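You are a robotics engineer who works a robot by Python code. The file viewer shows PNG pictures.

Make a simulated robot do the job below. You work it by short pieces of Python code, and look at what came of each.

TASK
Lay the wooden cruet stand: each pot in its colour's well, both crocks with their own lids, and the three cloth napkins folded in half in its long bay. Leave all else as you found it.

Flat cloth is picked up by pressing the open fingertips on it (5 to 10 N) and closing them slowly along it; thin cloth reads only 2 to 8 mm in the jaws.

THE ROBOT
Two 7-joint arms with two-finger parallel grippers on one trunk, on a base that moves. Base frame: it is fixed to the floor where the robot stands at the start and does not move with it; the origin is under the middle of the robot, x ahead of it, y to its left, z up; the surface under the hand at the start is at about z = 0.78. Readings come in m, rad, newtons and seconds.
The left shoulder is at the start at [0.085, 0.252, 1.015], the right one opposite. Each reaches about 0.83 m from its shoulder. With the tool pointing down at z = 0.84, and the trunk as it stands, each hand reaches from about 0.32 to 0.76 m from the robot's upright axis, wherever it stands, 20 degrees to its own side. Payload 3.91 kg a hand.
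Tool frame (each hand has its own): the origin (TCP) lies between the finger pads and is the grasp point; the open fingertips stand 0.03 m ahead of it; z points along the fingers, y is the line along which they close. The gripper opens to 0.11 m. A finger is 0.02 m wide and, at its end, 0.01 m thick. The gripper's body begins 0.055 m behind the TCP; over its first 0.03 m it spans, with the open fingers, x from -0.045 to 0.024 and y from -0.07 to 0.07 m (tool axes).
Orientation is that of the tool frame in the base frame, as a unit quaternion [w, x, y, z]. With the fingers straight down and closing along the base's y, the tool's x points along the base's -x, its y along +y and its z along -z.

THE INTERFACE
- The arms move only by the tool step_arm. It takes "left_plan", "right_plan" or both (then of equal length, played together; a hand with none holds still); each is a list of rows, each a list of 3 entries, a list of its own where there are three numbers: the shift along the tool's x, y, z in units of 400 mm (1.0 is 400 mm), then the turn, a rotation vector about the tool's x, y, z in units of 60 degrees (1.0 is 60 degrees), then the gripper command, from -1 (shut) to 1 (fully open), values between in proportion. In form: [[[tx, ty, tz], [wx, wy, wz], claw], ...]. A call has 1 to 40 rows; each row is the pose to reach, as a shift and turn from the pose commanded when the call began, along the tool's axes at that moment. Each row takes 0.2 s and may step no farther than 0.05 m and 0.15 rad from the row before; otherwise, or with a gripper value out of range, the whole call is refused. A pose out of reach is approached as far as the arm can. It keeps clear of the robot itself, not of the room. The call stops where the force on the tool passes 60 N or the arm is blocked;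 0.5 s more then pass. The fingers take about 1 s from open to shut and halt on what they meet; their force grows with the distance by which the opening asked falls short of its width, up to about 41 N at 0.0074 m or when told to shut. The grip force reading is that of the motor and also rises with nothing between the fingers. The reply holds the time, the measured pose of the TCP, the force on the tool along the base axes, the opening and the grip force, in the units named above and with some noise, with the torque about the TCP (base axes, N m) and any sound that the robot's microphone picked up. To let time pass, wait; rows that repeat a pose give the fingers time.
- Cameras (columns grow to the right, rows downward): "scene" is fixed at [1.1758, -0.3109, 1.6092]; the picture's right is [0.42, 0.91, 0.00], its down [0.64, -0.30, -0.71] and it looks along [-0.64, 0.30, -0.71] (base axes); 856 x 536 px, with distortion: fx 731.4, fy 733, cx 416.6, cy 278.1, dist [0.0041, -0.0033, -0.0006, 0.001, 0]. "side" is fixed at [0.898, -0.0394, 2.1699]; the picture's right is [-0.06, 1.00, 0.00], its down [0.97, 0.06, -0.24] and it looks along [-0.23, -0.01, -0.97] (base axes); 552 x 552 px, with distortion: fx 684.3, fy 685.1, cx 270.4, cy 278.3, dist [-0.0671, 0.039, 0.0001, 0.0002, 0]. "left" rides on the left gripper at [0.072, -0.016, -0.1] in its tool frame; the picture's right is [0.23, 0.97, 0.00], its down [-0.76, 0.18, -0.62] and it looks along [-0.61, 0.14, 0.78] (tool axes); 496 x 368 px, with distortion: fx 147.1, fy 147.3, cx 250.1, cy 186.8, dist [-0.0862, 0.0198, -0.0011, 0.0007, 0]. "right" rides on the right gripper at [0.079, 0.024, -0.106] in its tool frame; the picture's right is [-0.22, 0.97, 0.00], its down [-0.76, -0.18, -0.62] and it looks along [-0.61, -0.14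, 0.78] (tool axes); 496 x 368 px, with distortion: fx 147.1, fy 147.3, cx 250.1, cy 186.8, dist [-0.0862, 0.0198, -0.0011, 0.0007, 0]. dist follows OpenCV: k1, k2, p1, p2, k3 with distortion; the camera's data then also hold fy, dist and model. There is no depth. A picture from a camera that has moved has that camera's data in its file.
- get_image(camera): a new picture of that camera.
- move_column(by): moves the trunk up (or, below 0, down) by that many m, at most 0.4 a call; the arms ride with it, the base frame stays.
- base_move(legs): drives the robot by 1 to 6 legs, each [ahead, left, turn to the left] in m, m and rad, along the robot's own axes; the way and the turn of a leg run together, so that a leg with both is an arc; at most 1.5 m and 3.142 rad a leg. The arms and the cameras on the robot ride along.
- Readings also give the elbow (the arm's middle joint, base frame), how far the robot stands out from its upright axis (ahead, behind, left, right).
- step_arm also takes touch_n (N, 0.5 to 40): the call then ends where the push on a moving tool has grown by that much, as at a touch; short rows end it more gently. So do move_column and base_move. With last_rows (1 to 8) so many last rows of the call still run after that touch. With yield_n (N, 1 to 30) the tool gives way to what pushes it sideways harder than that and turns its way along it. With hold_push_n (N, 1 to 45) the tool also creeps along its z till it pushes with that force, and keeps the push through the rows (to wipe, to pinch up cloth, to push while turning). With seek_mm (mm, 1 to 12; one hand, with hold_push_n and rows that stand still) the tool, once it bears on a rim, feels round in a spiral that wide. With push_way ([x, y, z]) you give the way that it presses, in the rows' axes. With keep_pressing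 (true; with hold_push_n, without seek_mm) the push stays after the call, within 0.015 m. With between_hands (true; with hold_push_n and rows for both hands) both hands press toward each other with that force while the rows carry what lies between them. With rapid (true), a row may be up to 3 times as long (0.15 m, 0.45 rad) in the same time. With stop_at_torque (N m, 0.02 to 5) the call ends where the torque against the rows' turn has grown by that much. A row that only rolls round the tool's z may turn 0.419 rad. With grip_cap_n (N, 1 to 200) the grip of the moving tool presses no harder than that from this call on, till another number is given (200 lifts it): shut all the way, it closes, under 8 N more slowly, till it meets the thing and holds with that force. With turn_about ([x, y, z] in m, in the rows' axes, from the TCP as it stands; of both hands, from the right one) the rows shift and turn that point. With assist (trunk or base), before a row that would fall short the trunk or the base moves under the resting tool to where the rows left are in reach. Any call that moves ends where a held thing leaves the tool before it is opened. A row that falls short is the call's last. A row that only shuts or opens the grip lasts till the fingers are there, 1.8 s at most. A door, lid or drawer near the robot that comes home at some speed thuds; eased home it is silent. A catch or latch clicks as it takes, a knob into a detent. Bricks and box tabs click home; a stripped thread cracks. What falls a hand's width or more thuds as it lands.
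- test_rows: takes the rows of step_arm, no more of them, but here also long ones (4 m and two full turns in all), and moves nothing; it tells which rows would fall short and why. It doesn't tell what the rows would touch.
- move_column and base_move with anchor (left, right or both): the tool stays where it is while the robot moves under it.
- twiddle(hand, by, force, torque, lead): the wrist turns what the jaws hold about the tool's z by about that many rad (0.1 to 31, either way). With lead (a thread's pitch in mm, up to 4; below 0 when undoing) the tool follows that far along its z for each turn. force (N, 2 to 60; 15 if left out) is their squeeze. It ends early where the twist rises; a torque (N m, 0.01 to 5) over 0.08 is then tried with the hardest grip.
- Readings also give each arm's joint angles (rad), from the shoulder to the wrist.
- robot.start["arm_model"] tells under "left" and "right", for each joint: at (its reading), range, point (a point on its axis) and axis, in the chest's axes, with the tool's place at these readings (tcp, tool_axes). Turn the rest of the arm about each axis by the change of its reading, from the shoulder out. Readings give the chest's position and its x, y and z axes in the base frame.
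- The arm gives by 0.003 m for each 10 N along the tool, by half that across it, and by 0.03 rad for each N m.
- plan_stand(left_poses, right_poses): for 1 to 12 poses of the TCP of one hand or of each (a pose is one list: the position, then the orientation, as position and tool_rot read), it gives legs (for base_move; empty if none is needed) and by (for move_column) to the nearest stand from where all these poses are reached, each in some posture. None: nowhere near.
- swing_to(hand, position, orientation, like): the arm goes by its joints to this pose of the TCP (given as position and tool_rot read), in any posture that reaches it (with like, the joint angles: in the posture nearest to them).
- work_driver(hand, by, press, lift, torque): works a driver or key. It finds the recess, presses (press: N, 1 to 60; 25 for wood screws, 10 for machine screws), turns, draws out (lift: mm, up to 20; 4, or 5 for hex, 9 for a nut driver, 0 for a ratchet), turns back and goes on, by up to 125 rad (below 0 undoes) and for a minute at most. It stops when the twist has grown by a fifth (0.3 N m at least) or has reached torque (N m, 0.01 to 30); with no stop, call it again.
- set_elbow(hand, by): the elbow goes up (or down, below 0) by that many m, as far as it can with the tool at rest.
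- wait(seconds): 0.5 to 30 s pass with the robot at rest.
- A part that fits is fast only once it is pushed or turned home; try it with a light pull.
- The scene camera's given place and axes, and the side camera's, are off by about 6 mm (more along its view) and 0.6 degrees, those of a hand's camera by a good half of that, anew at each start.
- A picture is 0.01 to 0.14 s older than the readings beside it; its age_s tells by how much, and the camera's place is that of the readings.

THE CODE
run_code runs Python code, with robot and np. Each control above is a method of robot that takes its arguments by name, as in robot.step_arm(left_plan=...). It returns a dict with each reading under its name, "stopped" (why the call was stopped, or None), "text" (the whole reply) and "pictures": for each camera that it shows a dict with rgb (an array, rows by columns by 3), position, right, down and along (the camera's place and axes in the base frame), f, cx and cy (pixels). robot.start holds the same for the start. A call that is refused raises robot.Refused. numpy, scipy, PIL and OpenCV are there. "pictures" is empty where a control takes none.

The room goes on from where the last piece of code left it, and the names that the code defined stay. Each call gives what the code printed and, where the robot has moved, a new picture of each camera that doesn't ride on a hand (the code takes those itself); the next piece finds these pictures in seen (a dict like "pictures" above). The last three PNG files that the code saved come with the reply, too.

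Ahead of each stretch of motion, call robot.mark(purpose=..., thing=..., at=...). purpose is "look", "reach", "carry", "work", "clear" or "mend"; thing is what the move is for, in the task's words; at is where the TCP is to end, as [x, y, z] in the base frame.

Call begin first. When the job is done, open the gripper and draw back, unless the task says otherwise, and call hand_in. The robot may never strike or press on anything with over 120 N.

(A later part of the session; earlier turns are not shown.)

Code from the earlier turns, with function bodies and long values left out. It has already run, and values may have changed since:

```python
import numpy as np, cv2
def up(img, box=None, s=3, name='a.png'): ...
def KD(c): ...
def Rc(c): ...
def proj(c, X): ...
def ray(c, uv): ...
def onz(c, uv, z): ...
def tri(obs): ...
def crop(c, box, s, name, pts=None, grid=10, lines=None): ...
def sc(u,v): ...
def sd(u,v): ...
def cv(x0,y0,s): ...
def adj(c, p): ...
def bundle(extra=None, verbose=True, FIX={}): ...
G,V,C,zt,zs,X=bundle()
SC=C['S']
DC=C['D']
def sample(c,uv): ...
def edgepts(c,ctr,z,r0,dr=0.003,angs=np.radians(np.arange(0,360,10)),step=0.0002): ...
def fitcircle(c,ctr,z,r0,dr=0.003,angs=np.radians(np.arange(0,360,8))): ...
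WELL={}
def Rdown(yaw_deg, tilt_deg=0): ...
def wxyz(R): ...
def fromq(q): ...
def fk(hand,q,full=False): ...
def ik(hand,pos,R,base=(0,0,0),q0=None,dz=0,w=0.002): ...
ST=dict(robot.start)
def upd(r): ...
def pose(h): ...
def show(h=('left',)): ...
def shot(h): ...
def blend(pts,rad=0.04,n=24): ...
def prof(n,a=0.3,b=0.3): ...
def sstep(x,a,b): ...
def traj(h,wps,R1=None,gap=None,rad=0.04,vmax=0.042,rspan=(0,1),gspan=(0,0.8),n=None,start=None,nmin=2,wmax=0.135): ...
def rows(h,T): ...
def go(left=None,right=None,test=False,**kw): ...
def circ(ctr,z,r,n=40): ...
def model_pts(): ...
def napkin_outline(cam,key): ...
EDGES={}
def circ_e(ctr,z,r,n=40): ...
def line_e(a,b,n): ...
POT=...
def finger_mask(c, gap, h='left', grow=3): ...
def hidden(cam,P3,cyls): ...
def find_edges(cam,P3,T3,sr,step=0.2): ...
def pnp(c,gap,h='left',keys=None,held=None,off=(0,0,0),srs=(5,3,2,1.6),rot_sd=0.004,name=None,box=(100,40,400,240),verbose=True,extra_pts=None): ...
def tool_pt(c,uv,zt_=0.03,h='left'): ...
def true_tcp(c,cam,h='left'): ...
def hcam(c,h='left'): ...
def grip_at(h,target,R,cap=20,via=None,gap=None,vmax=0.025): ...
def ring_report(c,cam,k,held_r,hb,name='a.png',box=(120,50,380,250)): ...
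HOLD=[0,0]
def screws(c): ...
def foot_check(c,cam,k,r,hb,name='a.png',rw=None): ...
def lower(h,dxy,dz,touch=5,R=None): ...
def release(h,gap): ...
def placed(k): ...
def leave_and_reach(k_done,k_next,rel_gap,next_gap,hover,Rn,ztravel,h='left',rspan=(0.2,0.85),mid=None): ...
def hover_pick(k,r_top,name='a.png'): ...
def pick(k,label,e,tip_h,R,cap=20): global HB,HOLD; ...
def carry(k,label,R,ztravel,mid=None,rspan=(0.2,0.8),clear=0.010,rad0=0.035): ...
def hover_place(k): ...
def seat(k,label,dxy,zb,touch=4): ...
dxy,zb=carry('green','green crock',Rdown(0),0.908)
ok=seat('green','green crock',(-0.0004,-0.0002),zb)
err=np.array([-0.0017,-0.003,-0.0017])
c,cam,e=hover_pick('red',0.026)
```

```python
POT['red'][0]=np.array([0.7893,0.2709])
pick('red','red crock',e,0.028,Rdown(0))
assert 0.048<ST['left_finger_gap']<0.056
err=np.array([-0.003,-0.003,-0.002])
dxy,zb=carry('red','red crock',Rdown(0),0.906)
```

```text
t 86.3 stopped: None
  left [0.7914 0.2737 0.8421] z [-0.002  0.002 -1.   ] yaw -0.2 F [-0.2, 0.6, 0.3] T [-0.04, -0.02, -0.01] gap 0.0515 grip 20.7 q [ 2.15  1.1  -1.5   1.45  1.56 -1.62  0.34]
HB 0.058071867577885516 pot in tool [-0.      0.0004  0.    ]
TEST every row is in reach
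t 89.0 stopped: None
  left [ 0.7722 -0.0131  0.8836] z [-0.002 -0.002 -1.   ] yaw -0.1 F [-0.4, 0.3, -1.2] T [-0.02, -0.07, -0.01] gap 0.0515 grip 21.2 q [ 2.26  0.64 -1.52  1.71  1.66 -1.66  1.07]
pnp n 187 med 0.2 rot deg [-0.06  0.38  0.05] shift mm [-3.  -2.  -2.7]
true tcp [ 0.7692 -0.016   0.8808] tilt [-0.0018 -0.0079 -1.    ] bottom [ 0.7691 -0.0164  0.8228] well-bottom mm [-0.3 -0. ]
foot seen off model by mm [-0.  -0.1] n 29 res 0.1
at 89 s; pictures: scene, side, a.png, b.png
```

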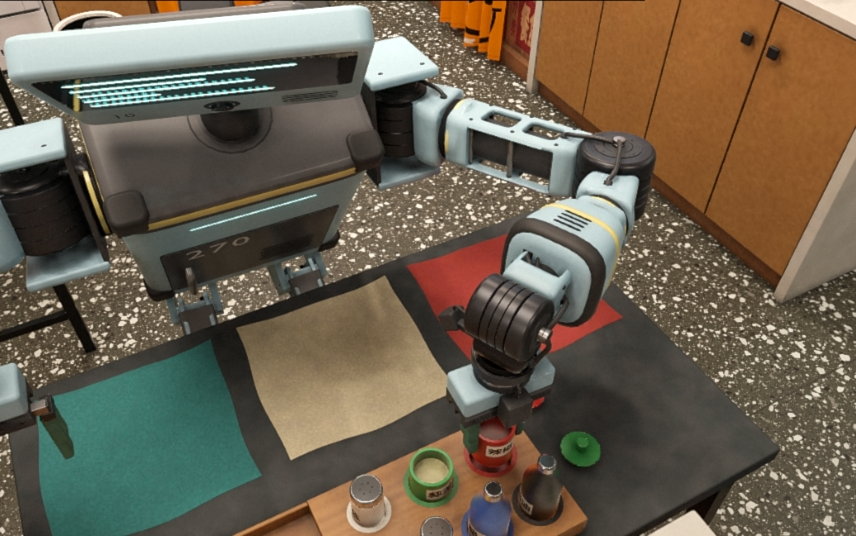

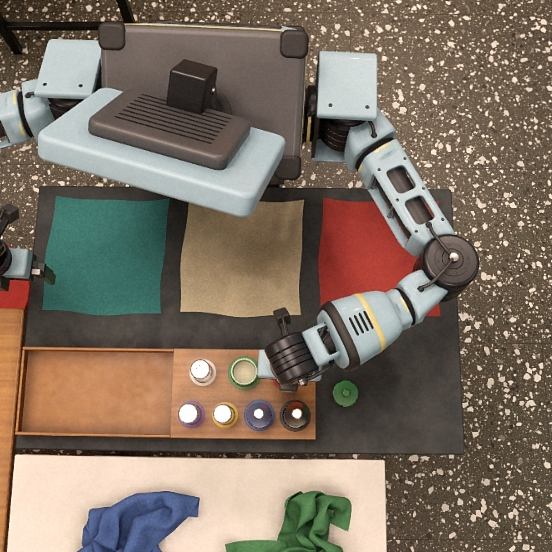

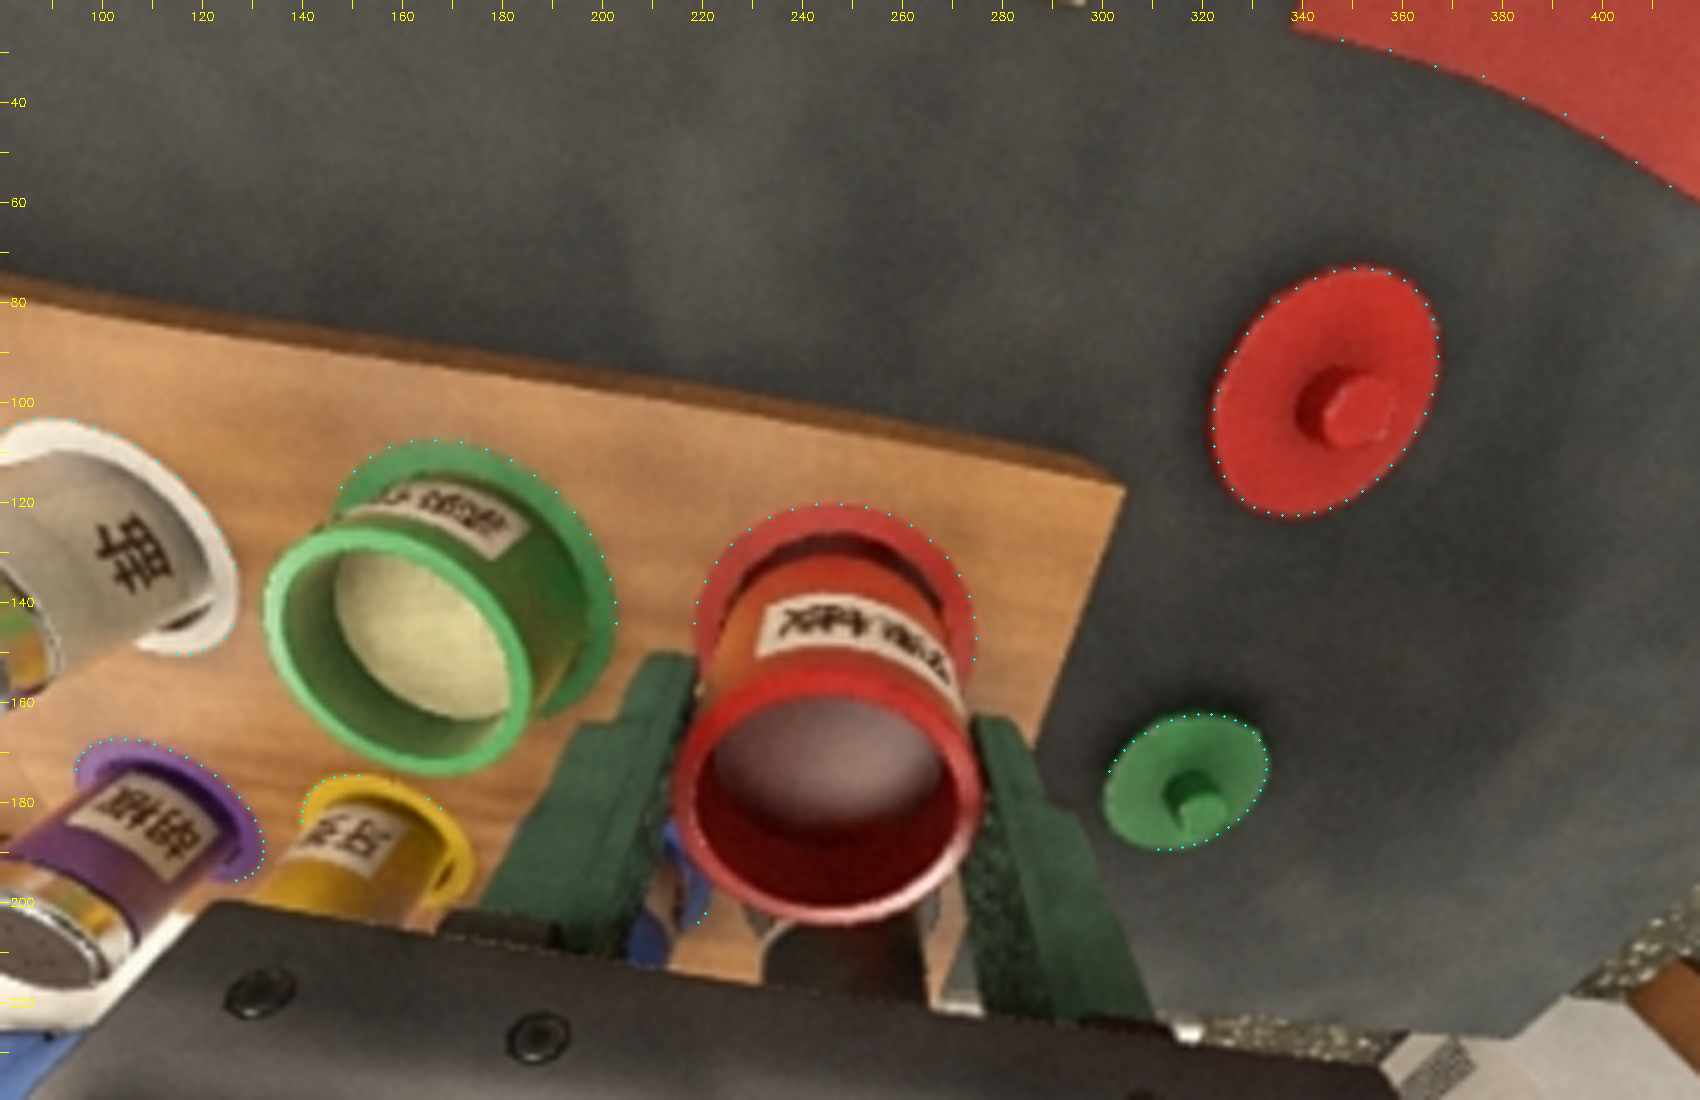

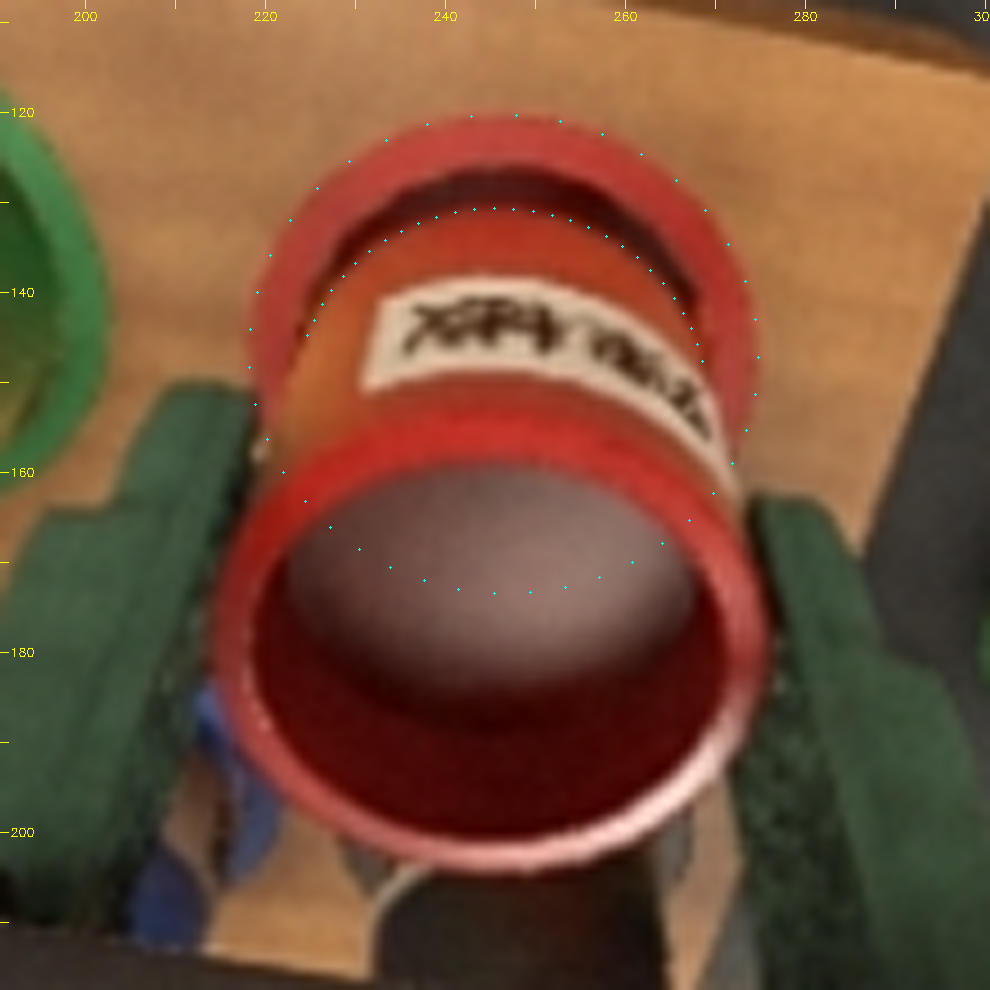

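```python
ok=seat('red','red crock',(-0.0003,0.0),zb)
assert ok
err=np.array([-0.002,-0.003,-0.002])
LID={'green':np.array([0.8002,0.101]),'red':np.array([0.6938,0.083])}
leave_and_reach('red crock','green lid',0.064,0.036,np.r_[LID['green'],0.852]-err,Rdown(0),0.905)
def lid_model(ctr,z0=zt):
    return np.vstack([circ(ctr,z0+0.0065,0.0256),circ(ctr,z0+0.0228,0.007,20),circ(ctr,z0+0.009,0.007,20)])
def hover_lid(k):
    c=shot('left'); cam,x=pnp(c,ST['left_finger_gap'],off=err)
    pt,Rt=true_tcp(c,cam); e=pt-c['tcp']; print('true tcp',pt,'err',e)
    print('disc',fitcircle(cam,LID[k],0.788,0.0256,0.002,np.radians(np.arange(100,260,6))))
    crop(c,(140,70,360,240),7,'a.png',proj(cam,lid_model(LID[k])))
    return c,cam,e
c,cam,e=hover_lid('green')
```

```text
t 91.2 stopped: stopped in row 8 (left hand): the force on the tool changed by as much as was asked; the commanded pose now lies on the row's line, as far along as the tool got
  left [ 0.7721 -0.0126  0.8539] z [-0.    -0.002 -1.   ] yaw -0.1 F [0.5, -0.2, 0.4] T [0.02, 0.03, -0.01] gap 0.0515 grip 20.4 q [ 2.21  0.65 -1.54  1.72  1.61 -1.62  1.07]
  >> stopped in row 8 (left hand): the force on the tool changed by as much as was asked; the commanded pose now lies on the row's line, as far along as the tool got
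moved [ -0.1   0.5 -29.7] foot z 0.7930717559356569
t 91.8 stopped: None
  left [ 0.7721 -0.0126  0.8538] z [-0.002 -0.002 -1.   ] yaw -0.1 F [0.3, 0.0, 0.1] T [-0.01, 0.04, -0.01] gap 0.0637 grip 0.0 q [ 2.21  0.65 -1.54  1.72  1.61 -1.62  1.07]
TEST every row is in reach
t 93.6 stopped: None
  left [0.8022 0.1039 0.8538] z [ 0.006 -0.006 -1.   ] yaw 0.1 F [0.0, 0.1, -0.6] T [-0.01, 0.0, 0.01] gap 0.0356 grip 0.0 q [ 2.19  0.85 -1.51  1.61  1.58 -1.63  0.76]
pnp n 113 med 0.2 rot deg [-0.2   0.41 -0.22] shift mm [-2.  -2.8 -2.3]
true tcp [0.8    0.1002 0.8512] err [-0.0022 -0.0037 -0.0026]
disc (array([0.8   , 0.1011]), np.float64(0.025301778518732013), np.float64(0.00031193701484747913), 27)
at 94 s; pictures: scene, side, a.png
```

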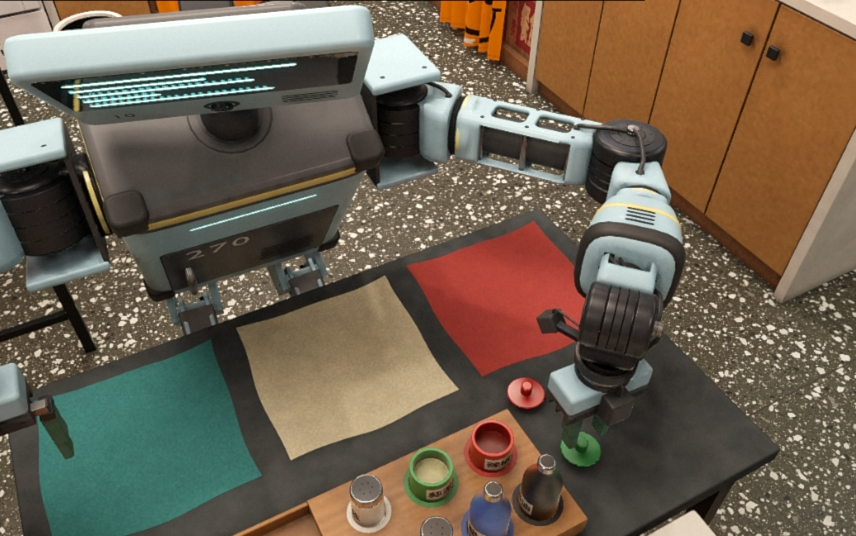

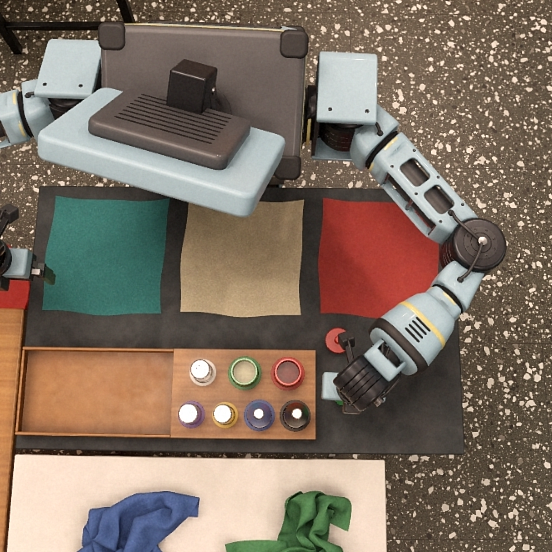

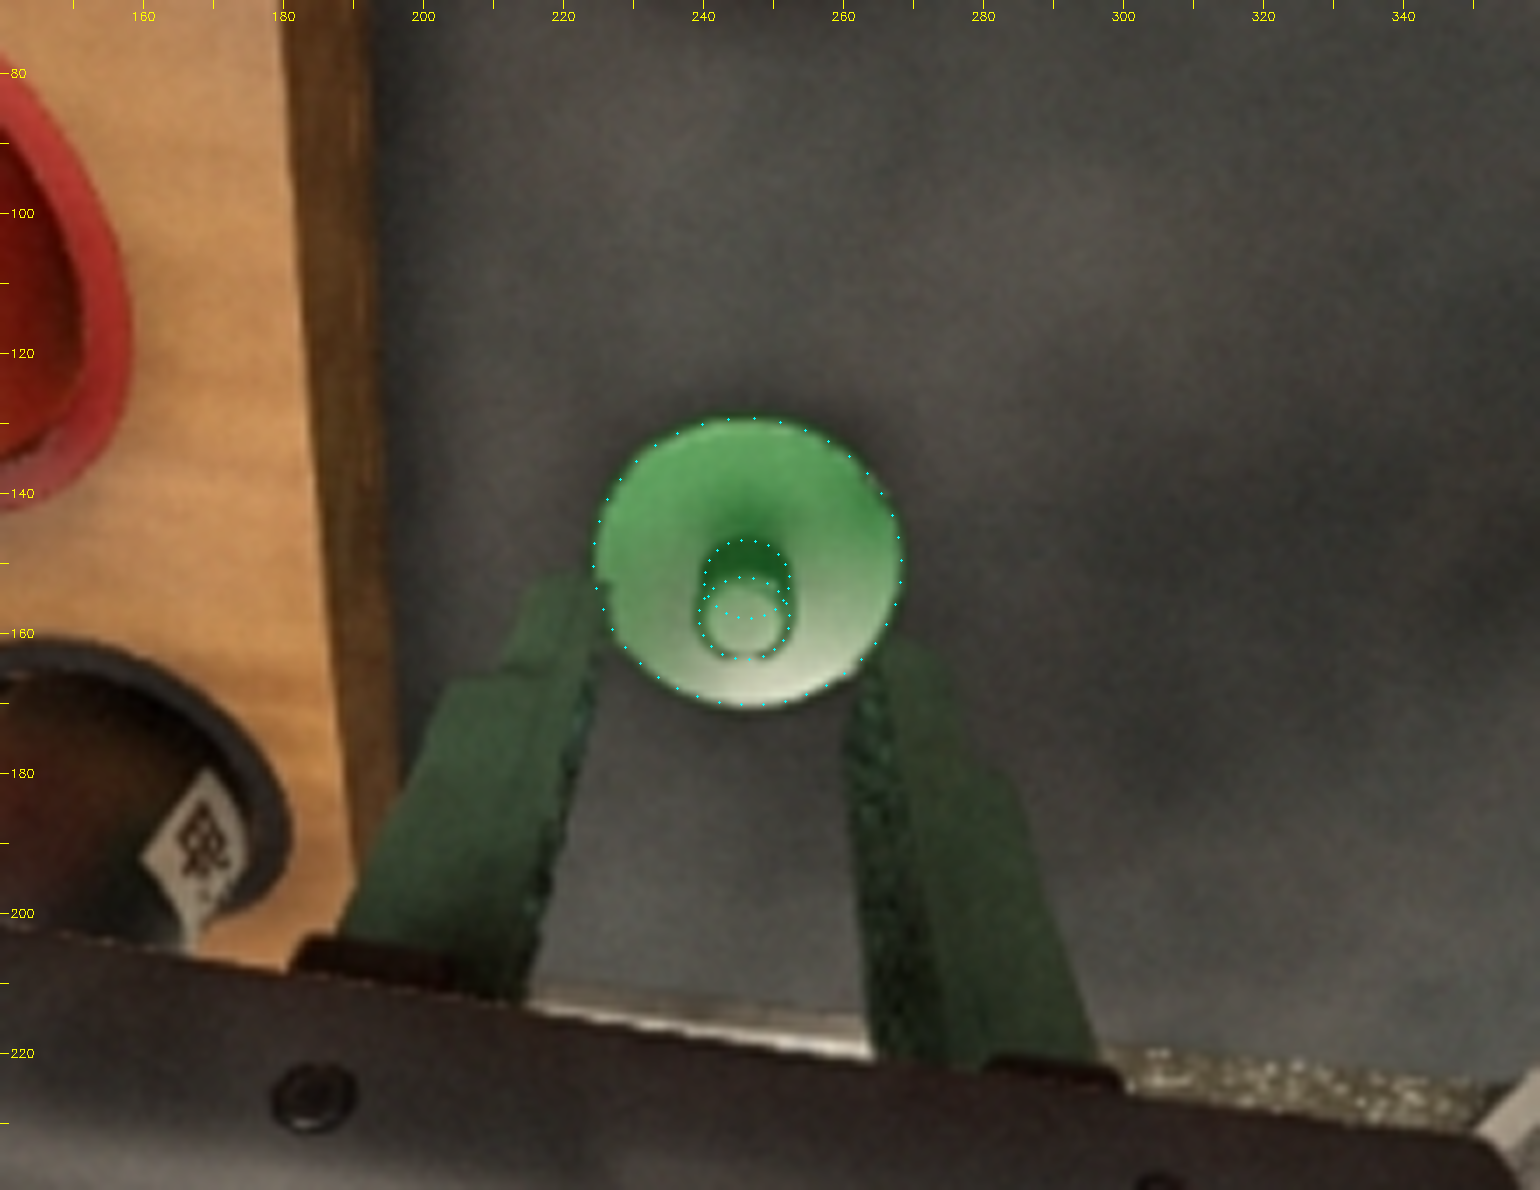

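```python
def fixed(name): 
    d=dict(SC if name=='scene' else DC); d['rgb']=robot.get_image(camera=name)['pictures'][name]['rgb']; return d
Sn,Dn=fixed('scene'),fixed('side')
ZR=0.847
RIM={}
for k in('green','red'):
    a=fitcircle(Dn,WELL[k],ZR,0.0215,0.002); b=fitcircle(Sn,WELL[k],ZR,0.0215,0.002)
    print(k,WELL[k],a,b)
    RIM[k]=(a[0]+b[0])/2
def pick_lid(k,e):
    global HB,HOLD
    tg=np.r_[LID[k],0.8225]-e
    robot.mark(purpose='reach',thing=k+' lid',at=tg.tolist())
    grip_at('left',tg,Rdown(0),20)
    p,Rr=pose('left'); HB=p[2]+e[2]-zt
    o=Rr.inv().apply(np.r_[LID[k]-(p+e)[:2],0]); HOLD=[o[0],0]; print('HB',HB,o)
    EDGES.pop('lid_'+k,None)
def carry_lid(k,mid):
    p0,_=pose('left'); w=np.r_[RIM[k],0]-err*[1,1,0]
    robot.mark(purpose='carry',thing=k+' lid',at=[w[0],w[1],ZR+HB-0.004-err[2]])
    T=traj('left',[np.r_[p0[:2],0.92]]+mid+[w+[0,0,0.92],w+[0,0,ZR+0.013+HB-err[2]]],Rdown(0),rad=[0.035]+[0.05]*len(mid)+[0.02])
    r=go(T,test=True); assert 'every row' in r['text']
    go(T)
    c=shot('left'); pt=c['tcp']+err
    cam,x=pnp(c,ST['left_finger_gap'],off=err,held=('lid',(pt,0.029,pt[2]-HB,pt[2]-HB+0.012)))
    pt,Rt=true_tcp(c,cam); b=pt+Rt.apply([HOLD[0],0,HB]); print('true tcp',pt,'lid bottom',b,'rim-lid',(RIM[k]-b[:2])*1000)
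    print('disc',fitcircle(cam,b,b[2]+0.0065,0.0256,0.002,np.radians(np.arange(100,260,6))))
    crop(c,(140,70,360,240),7,'a.png',proj(cam,np.vstack([circ(b,b[2]+0.0065,0.0256),circ(RIM[k],ZR,0.026),circ(RIM[k],ZR,0.0215)])))
    Sn=fixed('scene'); u,v=proj(SC,b)[0].astype(int); crop(Sn,(u-60,v-50,u+60,min(536,v+60)),9,'b.png',proj(SC,np.vstack([circ(b,b[2]+0.0065,0.0256,20),circ(RIM[k],ZR,0.026,20)])))
    return c,cam,b
LID['green']=np.array([0.8002,0.101])
pick_lid('green',e)
assert 0.010<ST['left_finger_gap']<0.02
err=np.array([-0.003,-0.003,-0.002])
c,cam,b=carry_lid('green',[(0.775,0.03,0.92)])
```

```text
green [ 0.7726 -0.1013] (array([ 0.7733, -0.1006]), np.float64(0.023128754560343155), np.float64(0.0005029073851592468), 45) (array([ 0.7715, -0.1007]), np.float64(0.021917038605553125), np.float64(0.000387448549869991), 45)
red [ 0.7689 -0.0164] (array([ 0.7689, -0.0165]), np.float64(0.02243896121330449), np.float64(0.00021513622515017397), 45) (array([ 0.7681, -0.0157]), np.float64(0.021985551040825443), np.float64(0.00017394052025431297), 45)
t 95.8 stopped: None
  left [0.8019 0.1048 0.8253] z [-0.     0.008 -1.   ] yaw 0.1 F [0.2, 0.1, 0.6] T [0.02, 0.03, 0.0] gap 0.0148 grip 14.1 q [ 2.15  0.84 -1.55  1.61  1.55 -1.58  0.77]
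HB 0.041118109024877114 [-0.0005 -0.0001 -0.    ]
TEST every row is in reach
t 98.0 stopped: None
  left [ 0.7754 -0.0968  0.9039] z [-0.002 -0.006 -1.   ] yaw 0.1 F [0.2, -0.2, -0.5] T [0.03, 0.03, -0.01] gap 0.0146 grip 20.7 q [ 2.28  0.42 -1.5   1.58  1.67 -1.68  1.18]
pnp n 171 med 0.19 rot deg [-0.1   0.42  0.05] shift mm [-3.1 -1.6 -2.3]
true tcp [ 0.7723 -0.0993  0.9015] lid bottom [ 0.7727 -0.0998  0.8604] rim-lid [-0.2993 -0.8755]
disc (array([ 0.7721, -0.1001]), np.float64(0.024931647774292506), np.float64(0.0005244205994525118), 27)
at 98 s; pictures: scene, side, a.png, b.png
```

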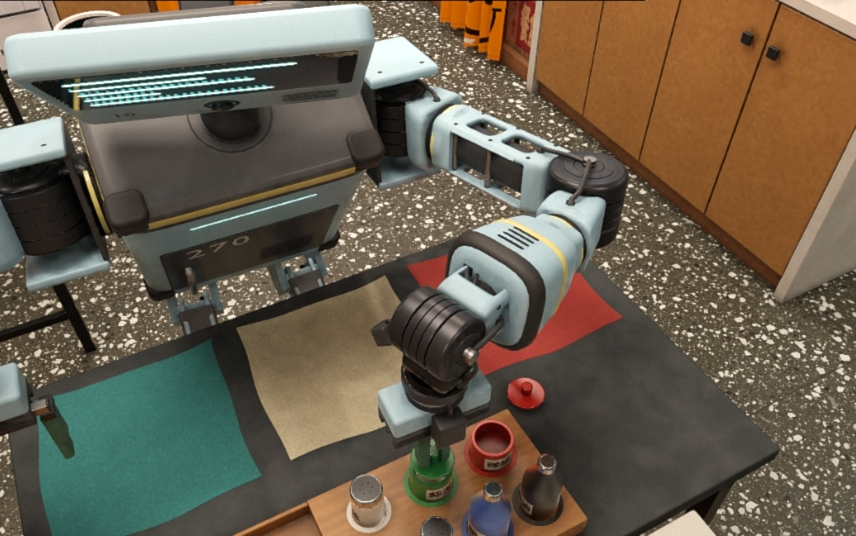

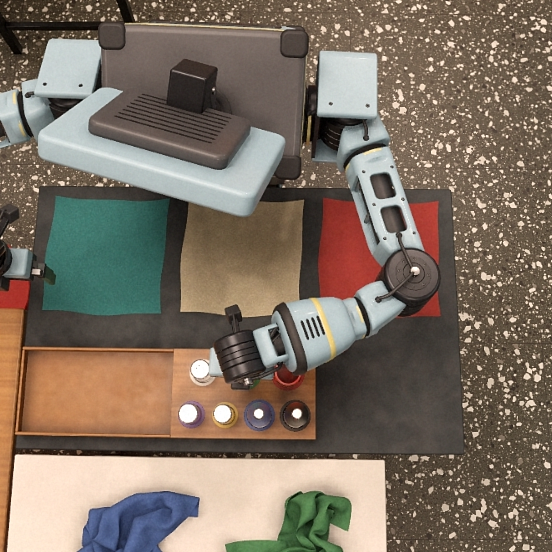

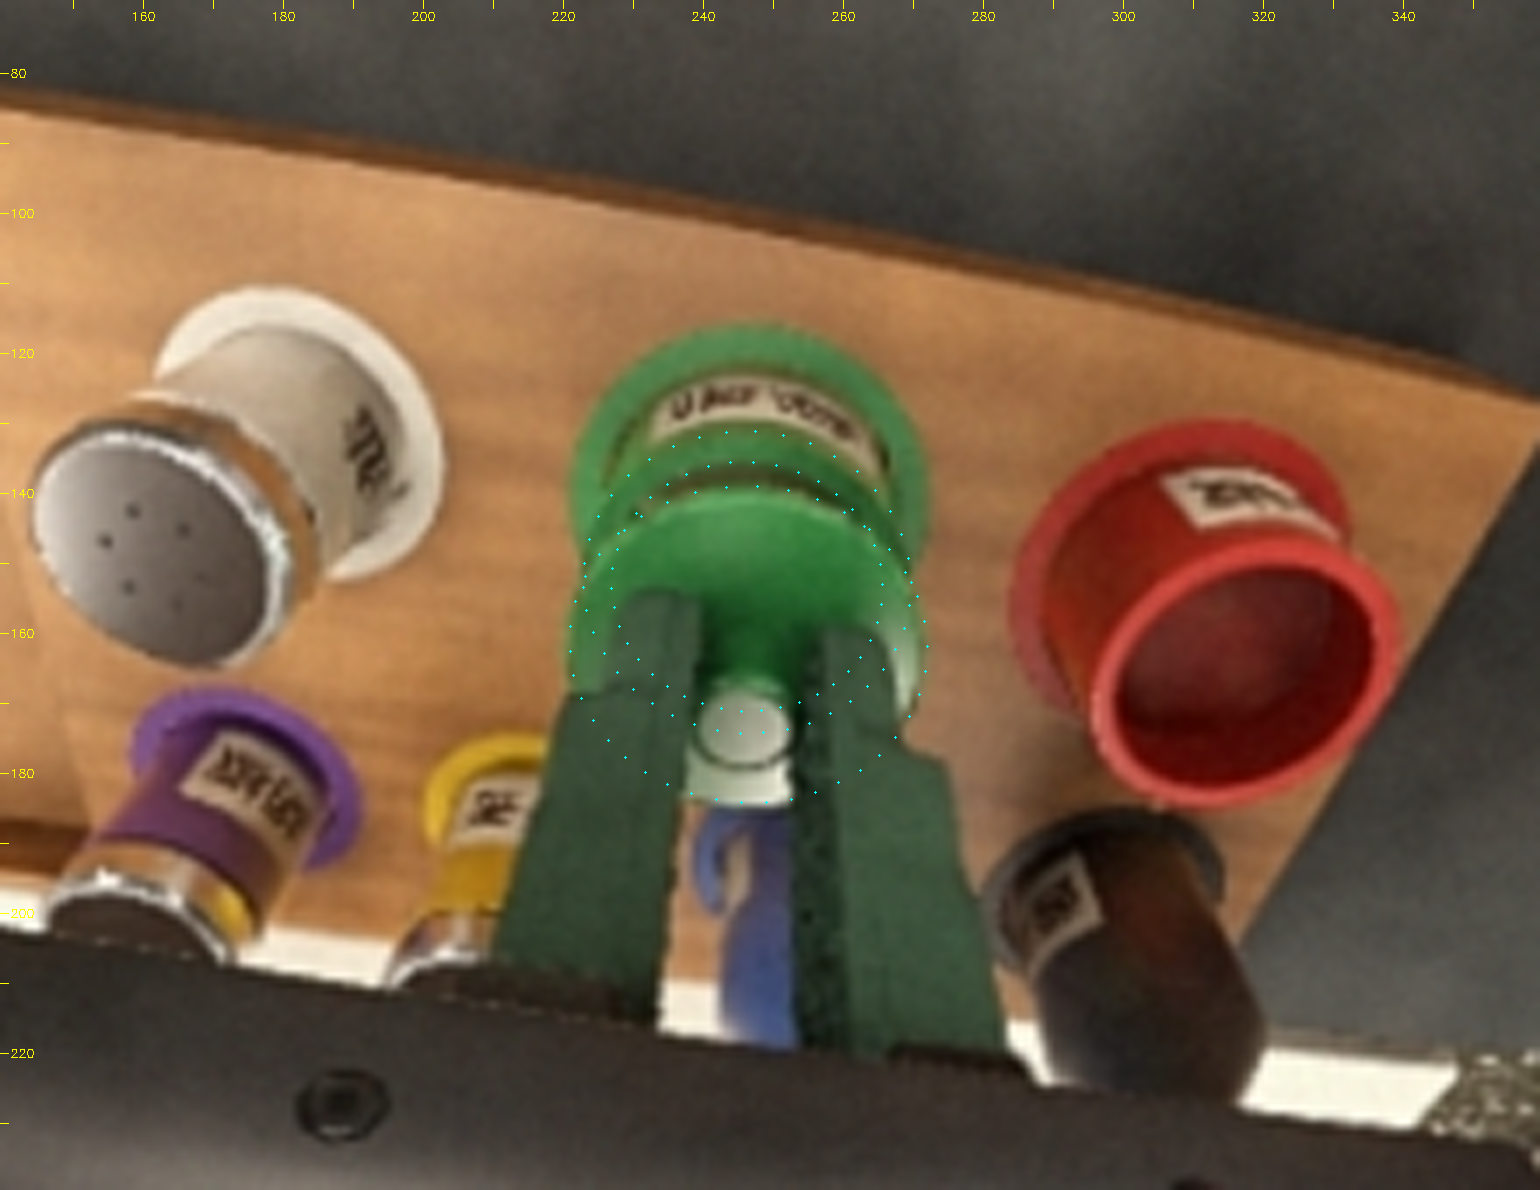

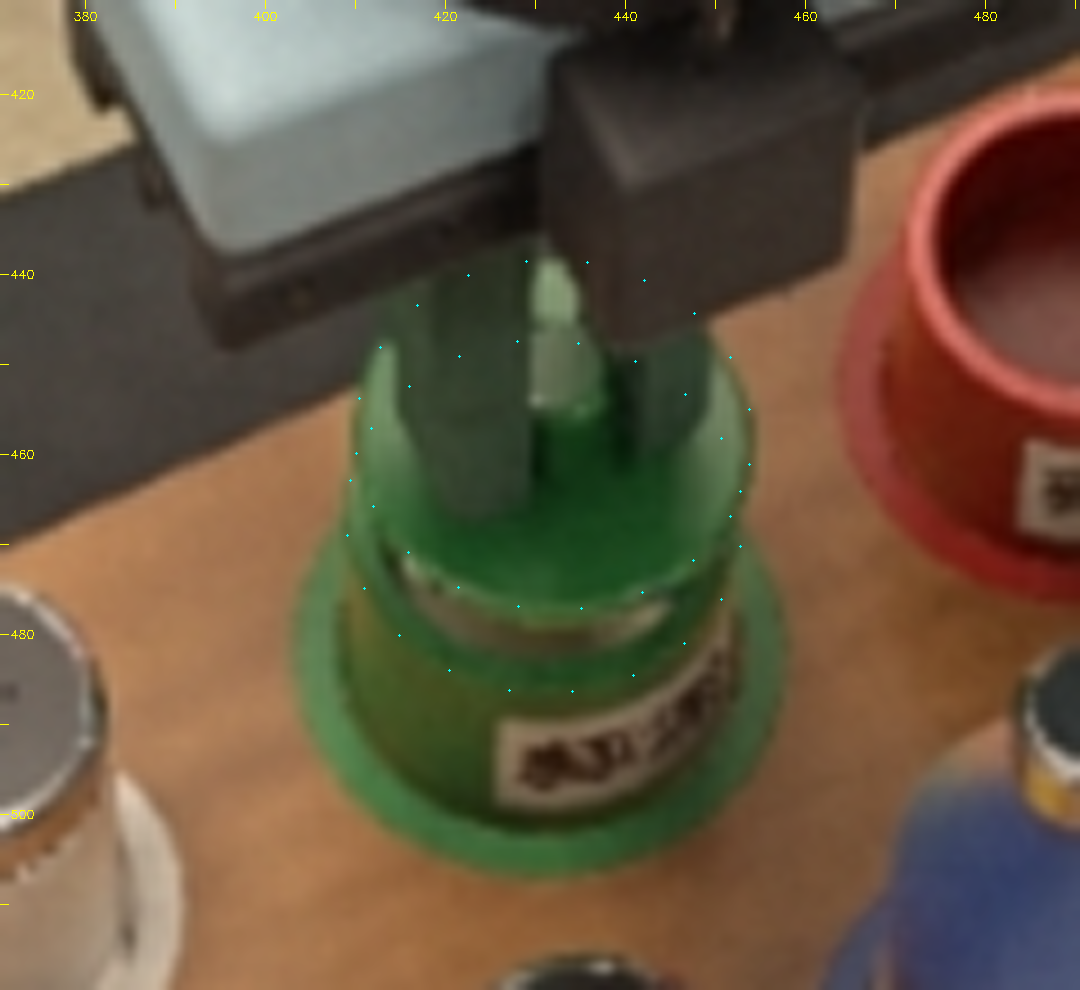

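```python
p0,_=pose('left')
robot.mark(purpose='carry',thing='green lid',at=(p0+[-0.0003,-0.0007,-0.018]).tolist())
r=lower('left',(-0.0003,-0.0007),0.026,touch=7)
p1,_=pose('left'); print('moved',(p1-p0)*1000,'lid bottom z',b[2]+p1[2]-p0[2]); print(r['text'])
def look_lid(k):
    Sn=fixed('scene'); u,v=proj(SC,np.r_[RIM[k],ZR])[0].astype(int); crop(Sn,(u-60,v-50,u+60,min(536,v+60)),9,'b.png',proj(SC,circ(RIM[k],ZR,0.026,20)))
    c=shot('left'); crop(c,(170,90,330,230),7,'a.png')
look_lid('green')
```

```text
t 99.8 stopped: stopped in row 6 (left hand): the force on the tool changed by as much as was asked; the commanded pose now lies on the row's line, as far along as the tool got
  left [ 0.7745 -0.0985  0.8882] z [-0.002 -0.004 -1.   ] yaw -0.0 F [-0.3, 0.8, 1.2] T [-0.08, -0.07, 0.01] gap 0.0146 grip 20.6 q [ 2.26  0.42 -1.5   1.59  1.65 -1.66  1.18]
  >> stopped in row 6 (left hand): the force on the tool changed by as much as was asked; the commanded pose now lies on the row's line, as far along as the tool got
moved [ -0.9  -1.7 -15.7] lid bottom z 0.8447196640035931
clock: 99.8
left_position: [0.7745, -0.0985, 0.8882]
left_tool_rot: [-0.001, 0.0, 1.0, -0.002]
left_wrist_force: [-0.3, 0.8, 1.2]
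left_wrist_torque: [-0.08, -0.07, 0.01]
left_finger_gap: 0.0146
left_grip_force: 20.6
left_joint angles: [2.257, 0.417, -1.504, 1.59, 1.649, -1.663, 1.182]
left_elbow: [0.631, 0.1739, 1.0461]
right_position: [0.6297, -0.5295, 0.9542]
right_tool_rot: [-0.001, 0.001, 1.0, 0.0]
right_wrist_force: [0.0, -0.3, -0.4]
right_wrist_torque: [0.03, -0.01, 0.0]
right_finger_gap: 0.11
right_grip_force: 0.1
right_joint angles: [2.398, 1.283, -1.393, 2.175, 1.854, -1.852, 0.939]
right_elbow: [0.4329, -0.7493, 1.0509]
left joints allow a turn about the tool's z of: [4.189, -1.745]
trunk travel left (down, up): [-0.279, 0.235]
robot x, y, heading: [0.2331, -0.1832, -0.002]
stands out: [0.59, 0.32, 0.42, 0.63]
chest position: [0.2989, -0.1856, 1.0303]
chest axes: [[0.8221, -0.0014, -0.5693], [0.0017, 1.0, 0.0], [0.5693, -0.001, 0.8221]]
stopped in row 6 (left hand): the force on the tool changed by as much as was asked; the commanded pose now lies on the row's line, as far along as the tool got
at 100 s; pictures: scene, side, b.png, a.png
```

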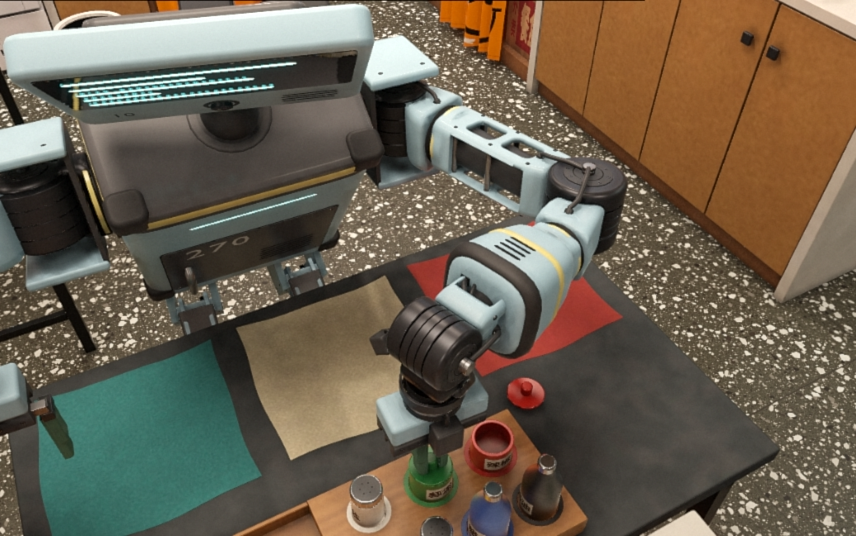

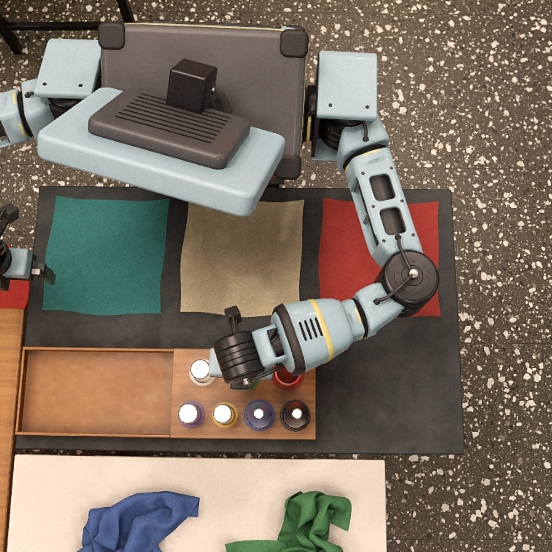

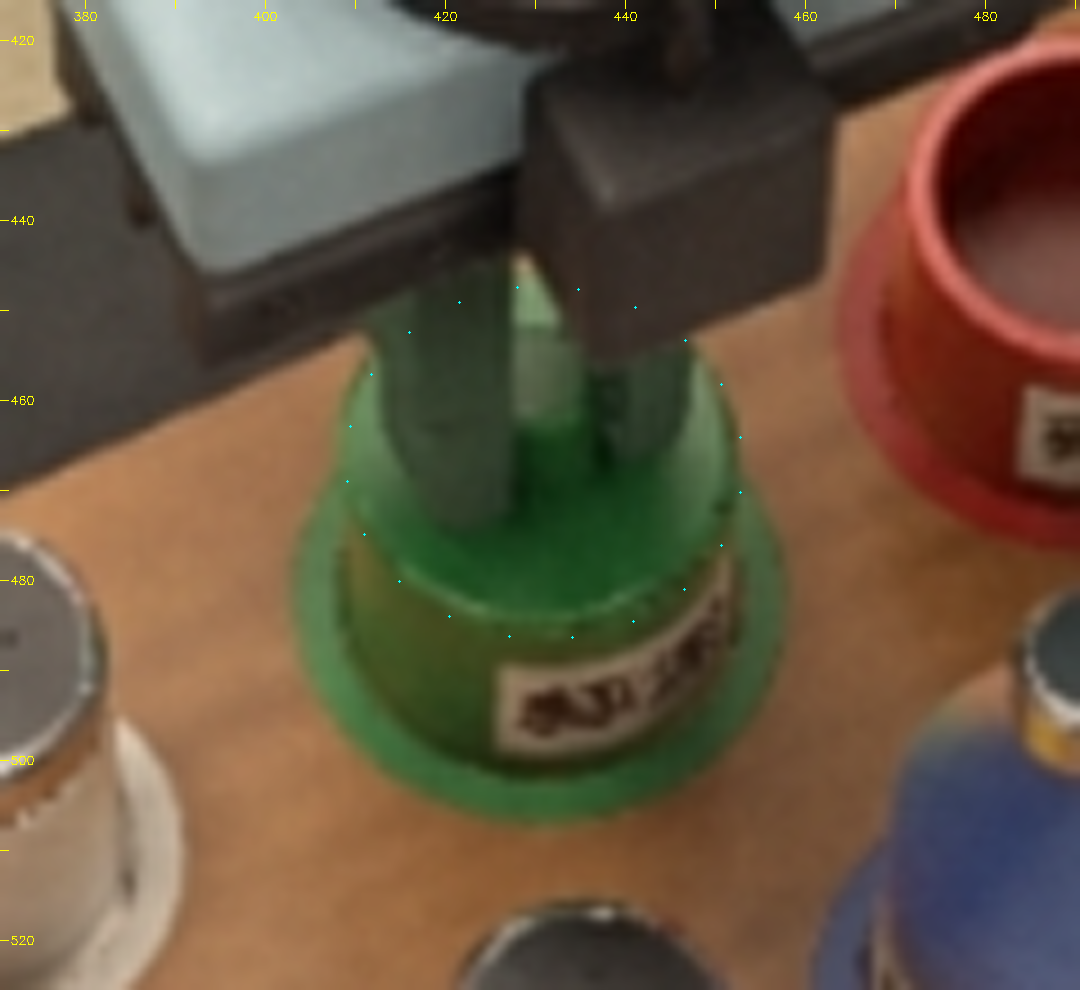

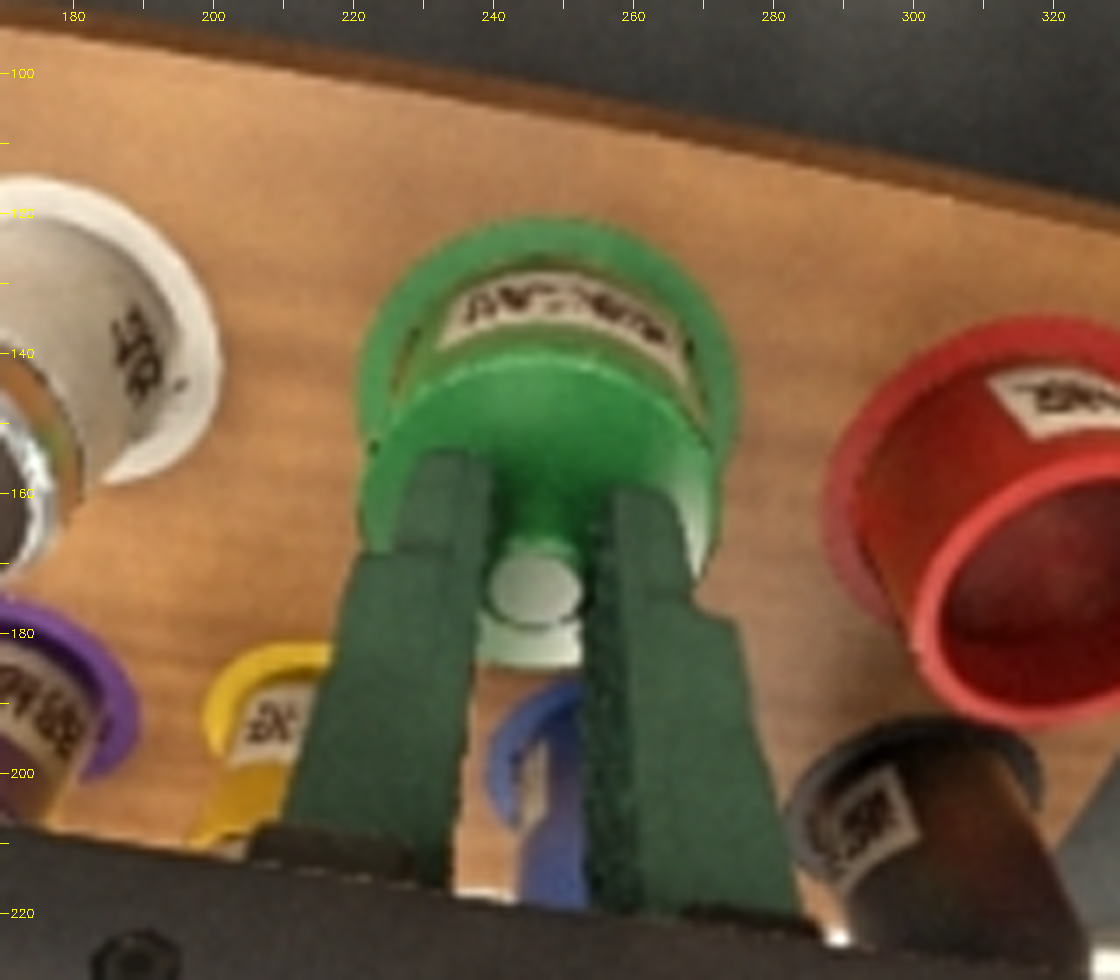

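```python
p1,R1=pose('left')
robot.mark(purpose='work',thing='green lid',at=(p1+[0,0,-0.002]).tolist())
r=go([(p1,R1,0.0)]*5,hold_push_n=12)
p2,_=pose('left'); print('sank',(p2-p1)*1000); print(r['text'].split('\n')[-1])
look_lid('green')
```

```text
t 100.9 stopped: None
  left [ 0.7745 -0.0986  0.8881] z [ 0.    -0.004 -1.   ] yaw 0.1 F [-0.3, 1.4, 12.1] T [0.03, 0.04, 0.0] gap 0.0146 grip 19.9 q [ 2.26  0.42 -1.5   1.59  1.65 -1.66  1.18]
sank [ 0.  -0.1 -0.1]
chest axes: [[0.8225, -0.0013, -0.5688], [0.0017, 1.0, 0.0001], [0.5688, -0.001, 0.8225]]
at 101 s; pictures: scene, side, b.png, a.png
```

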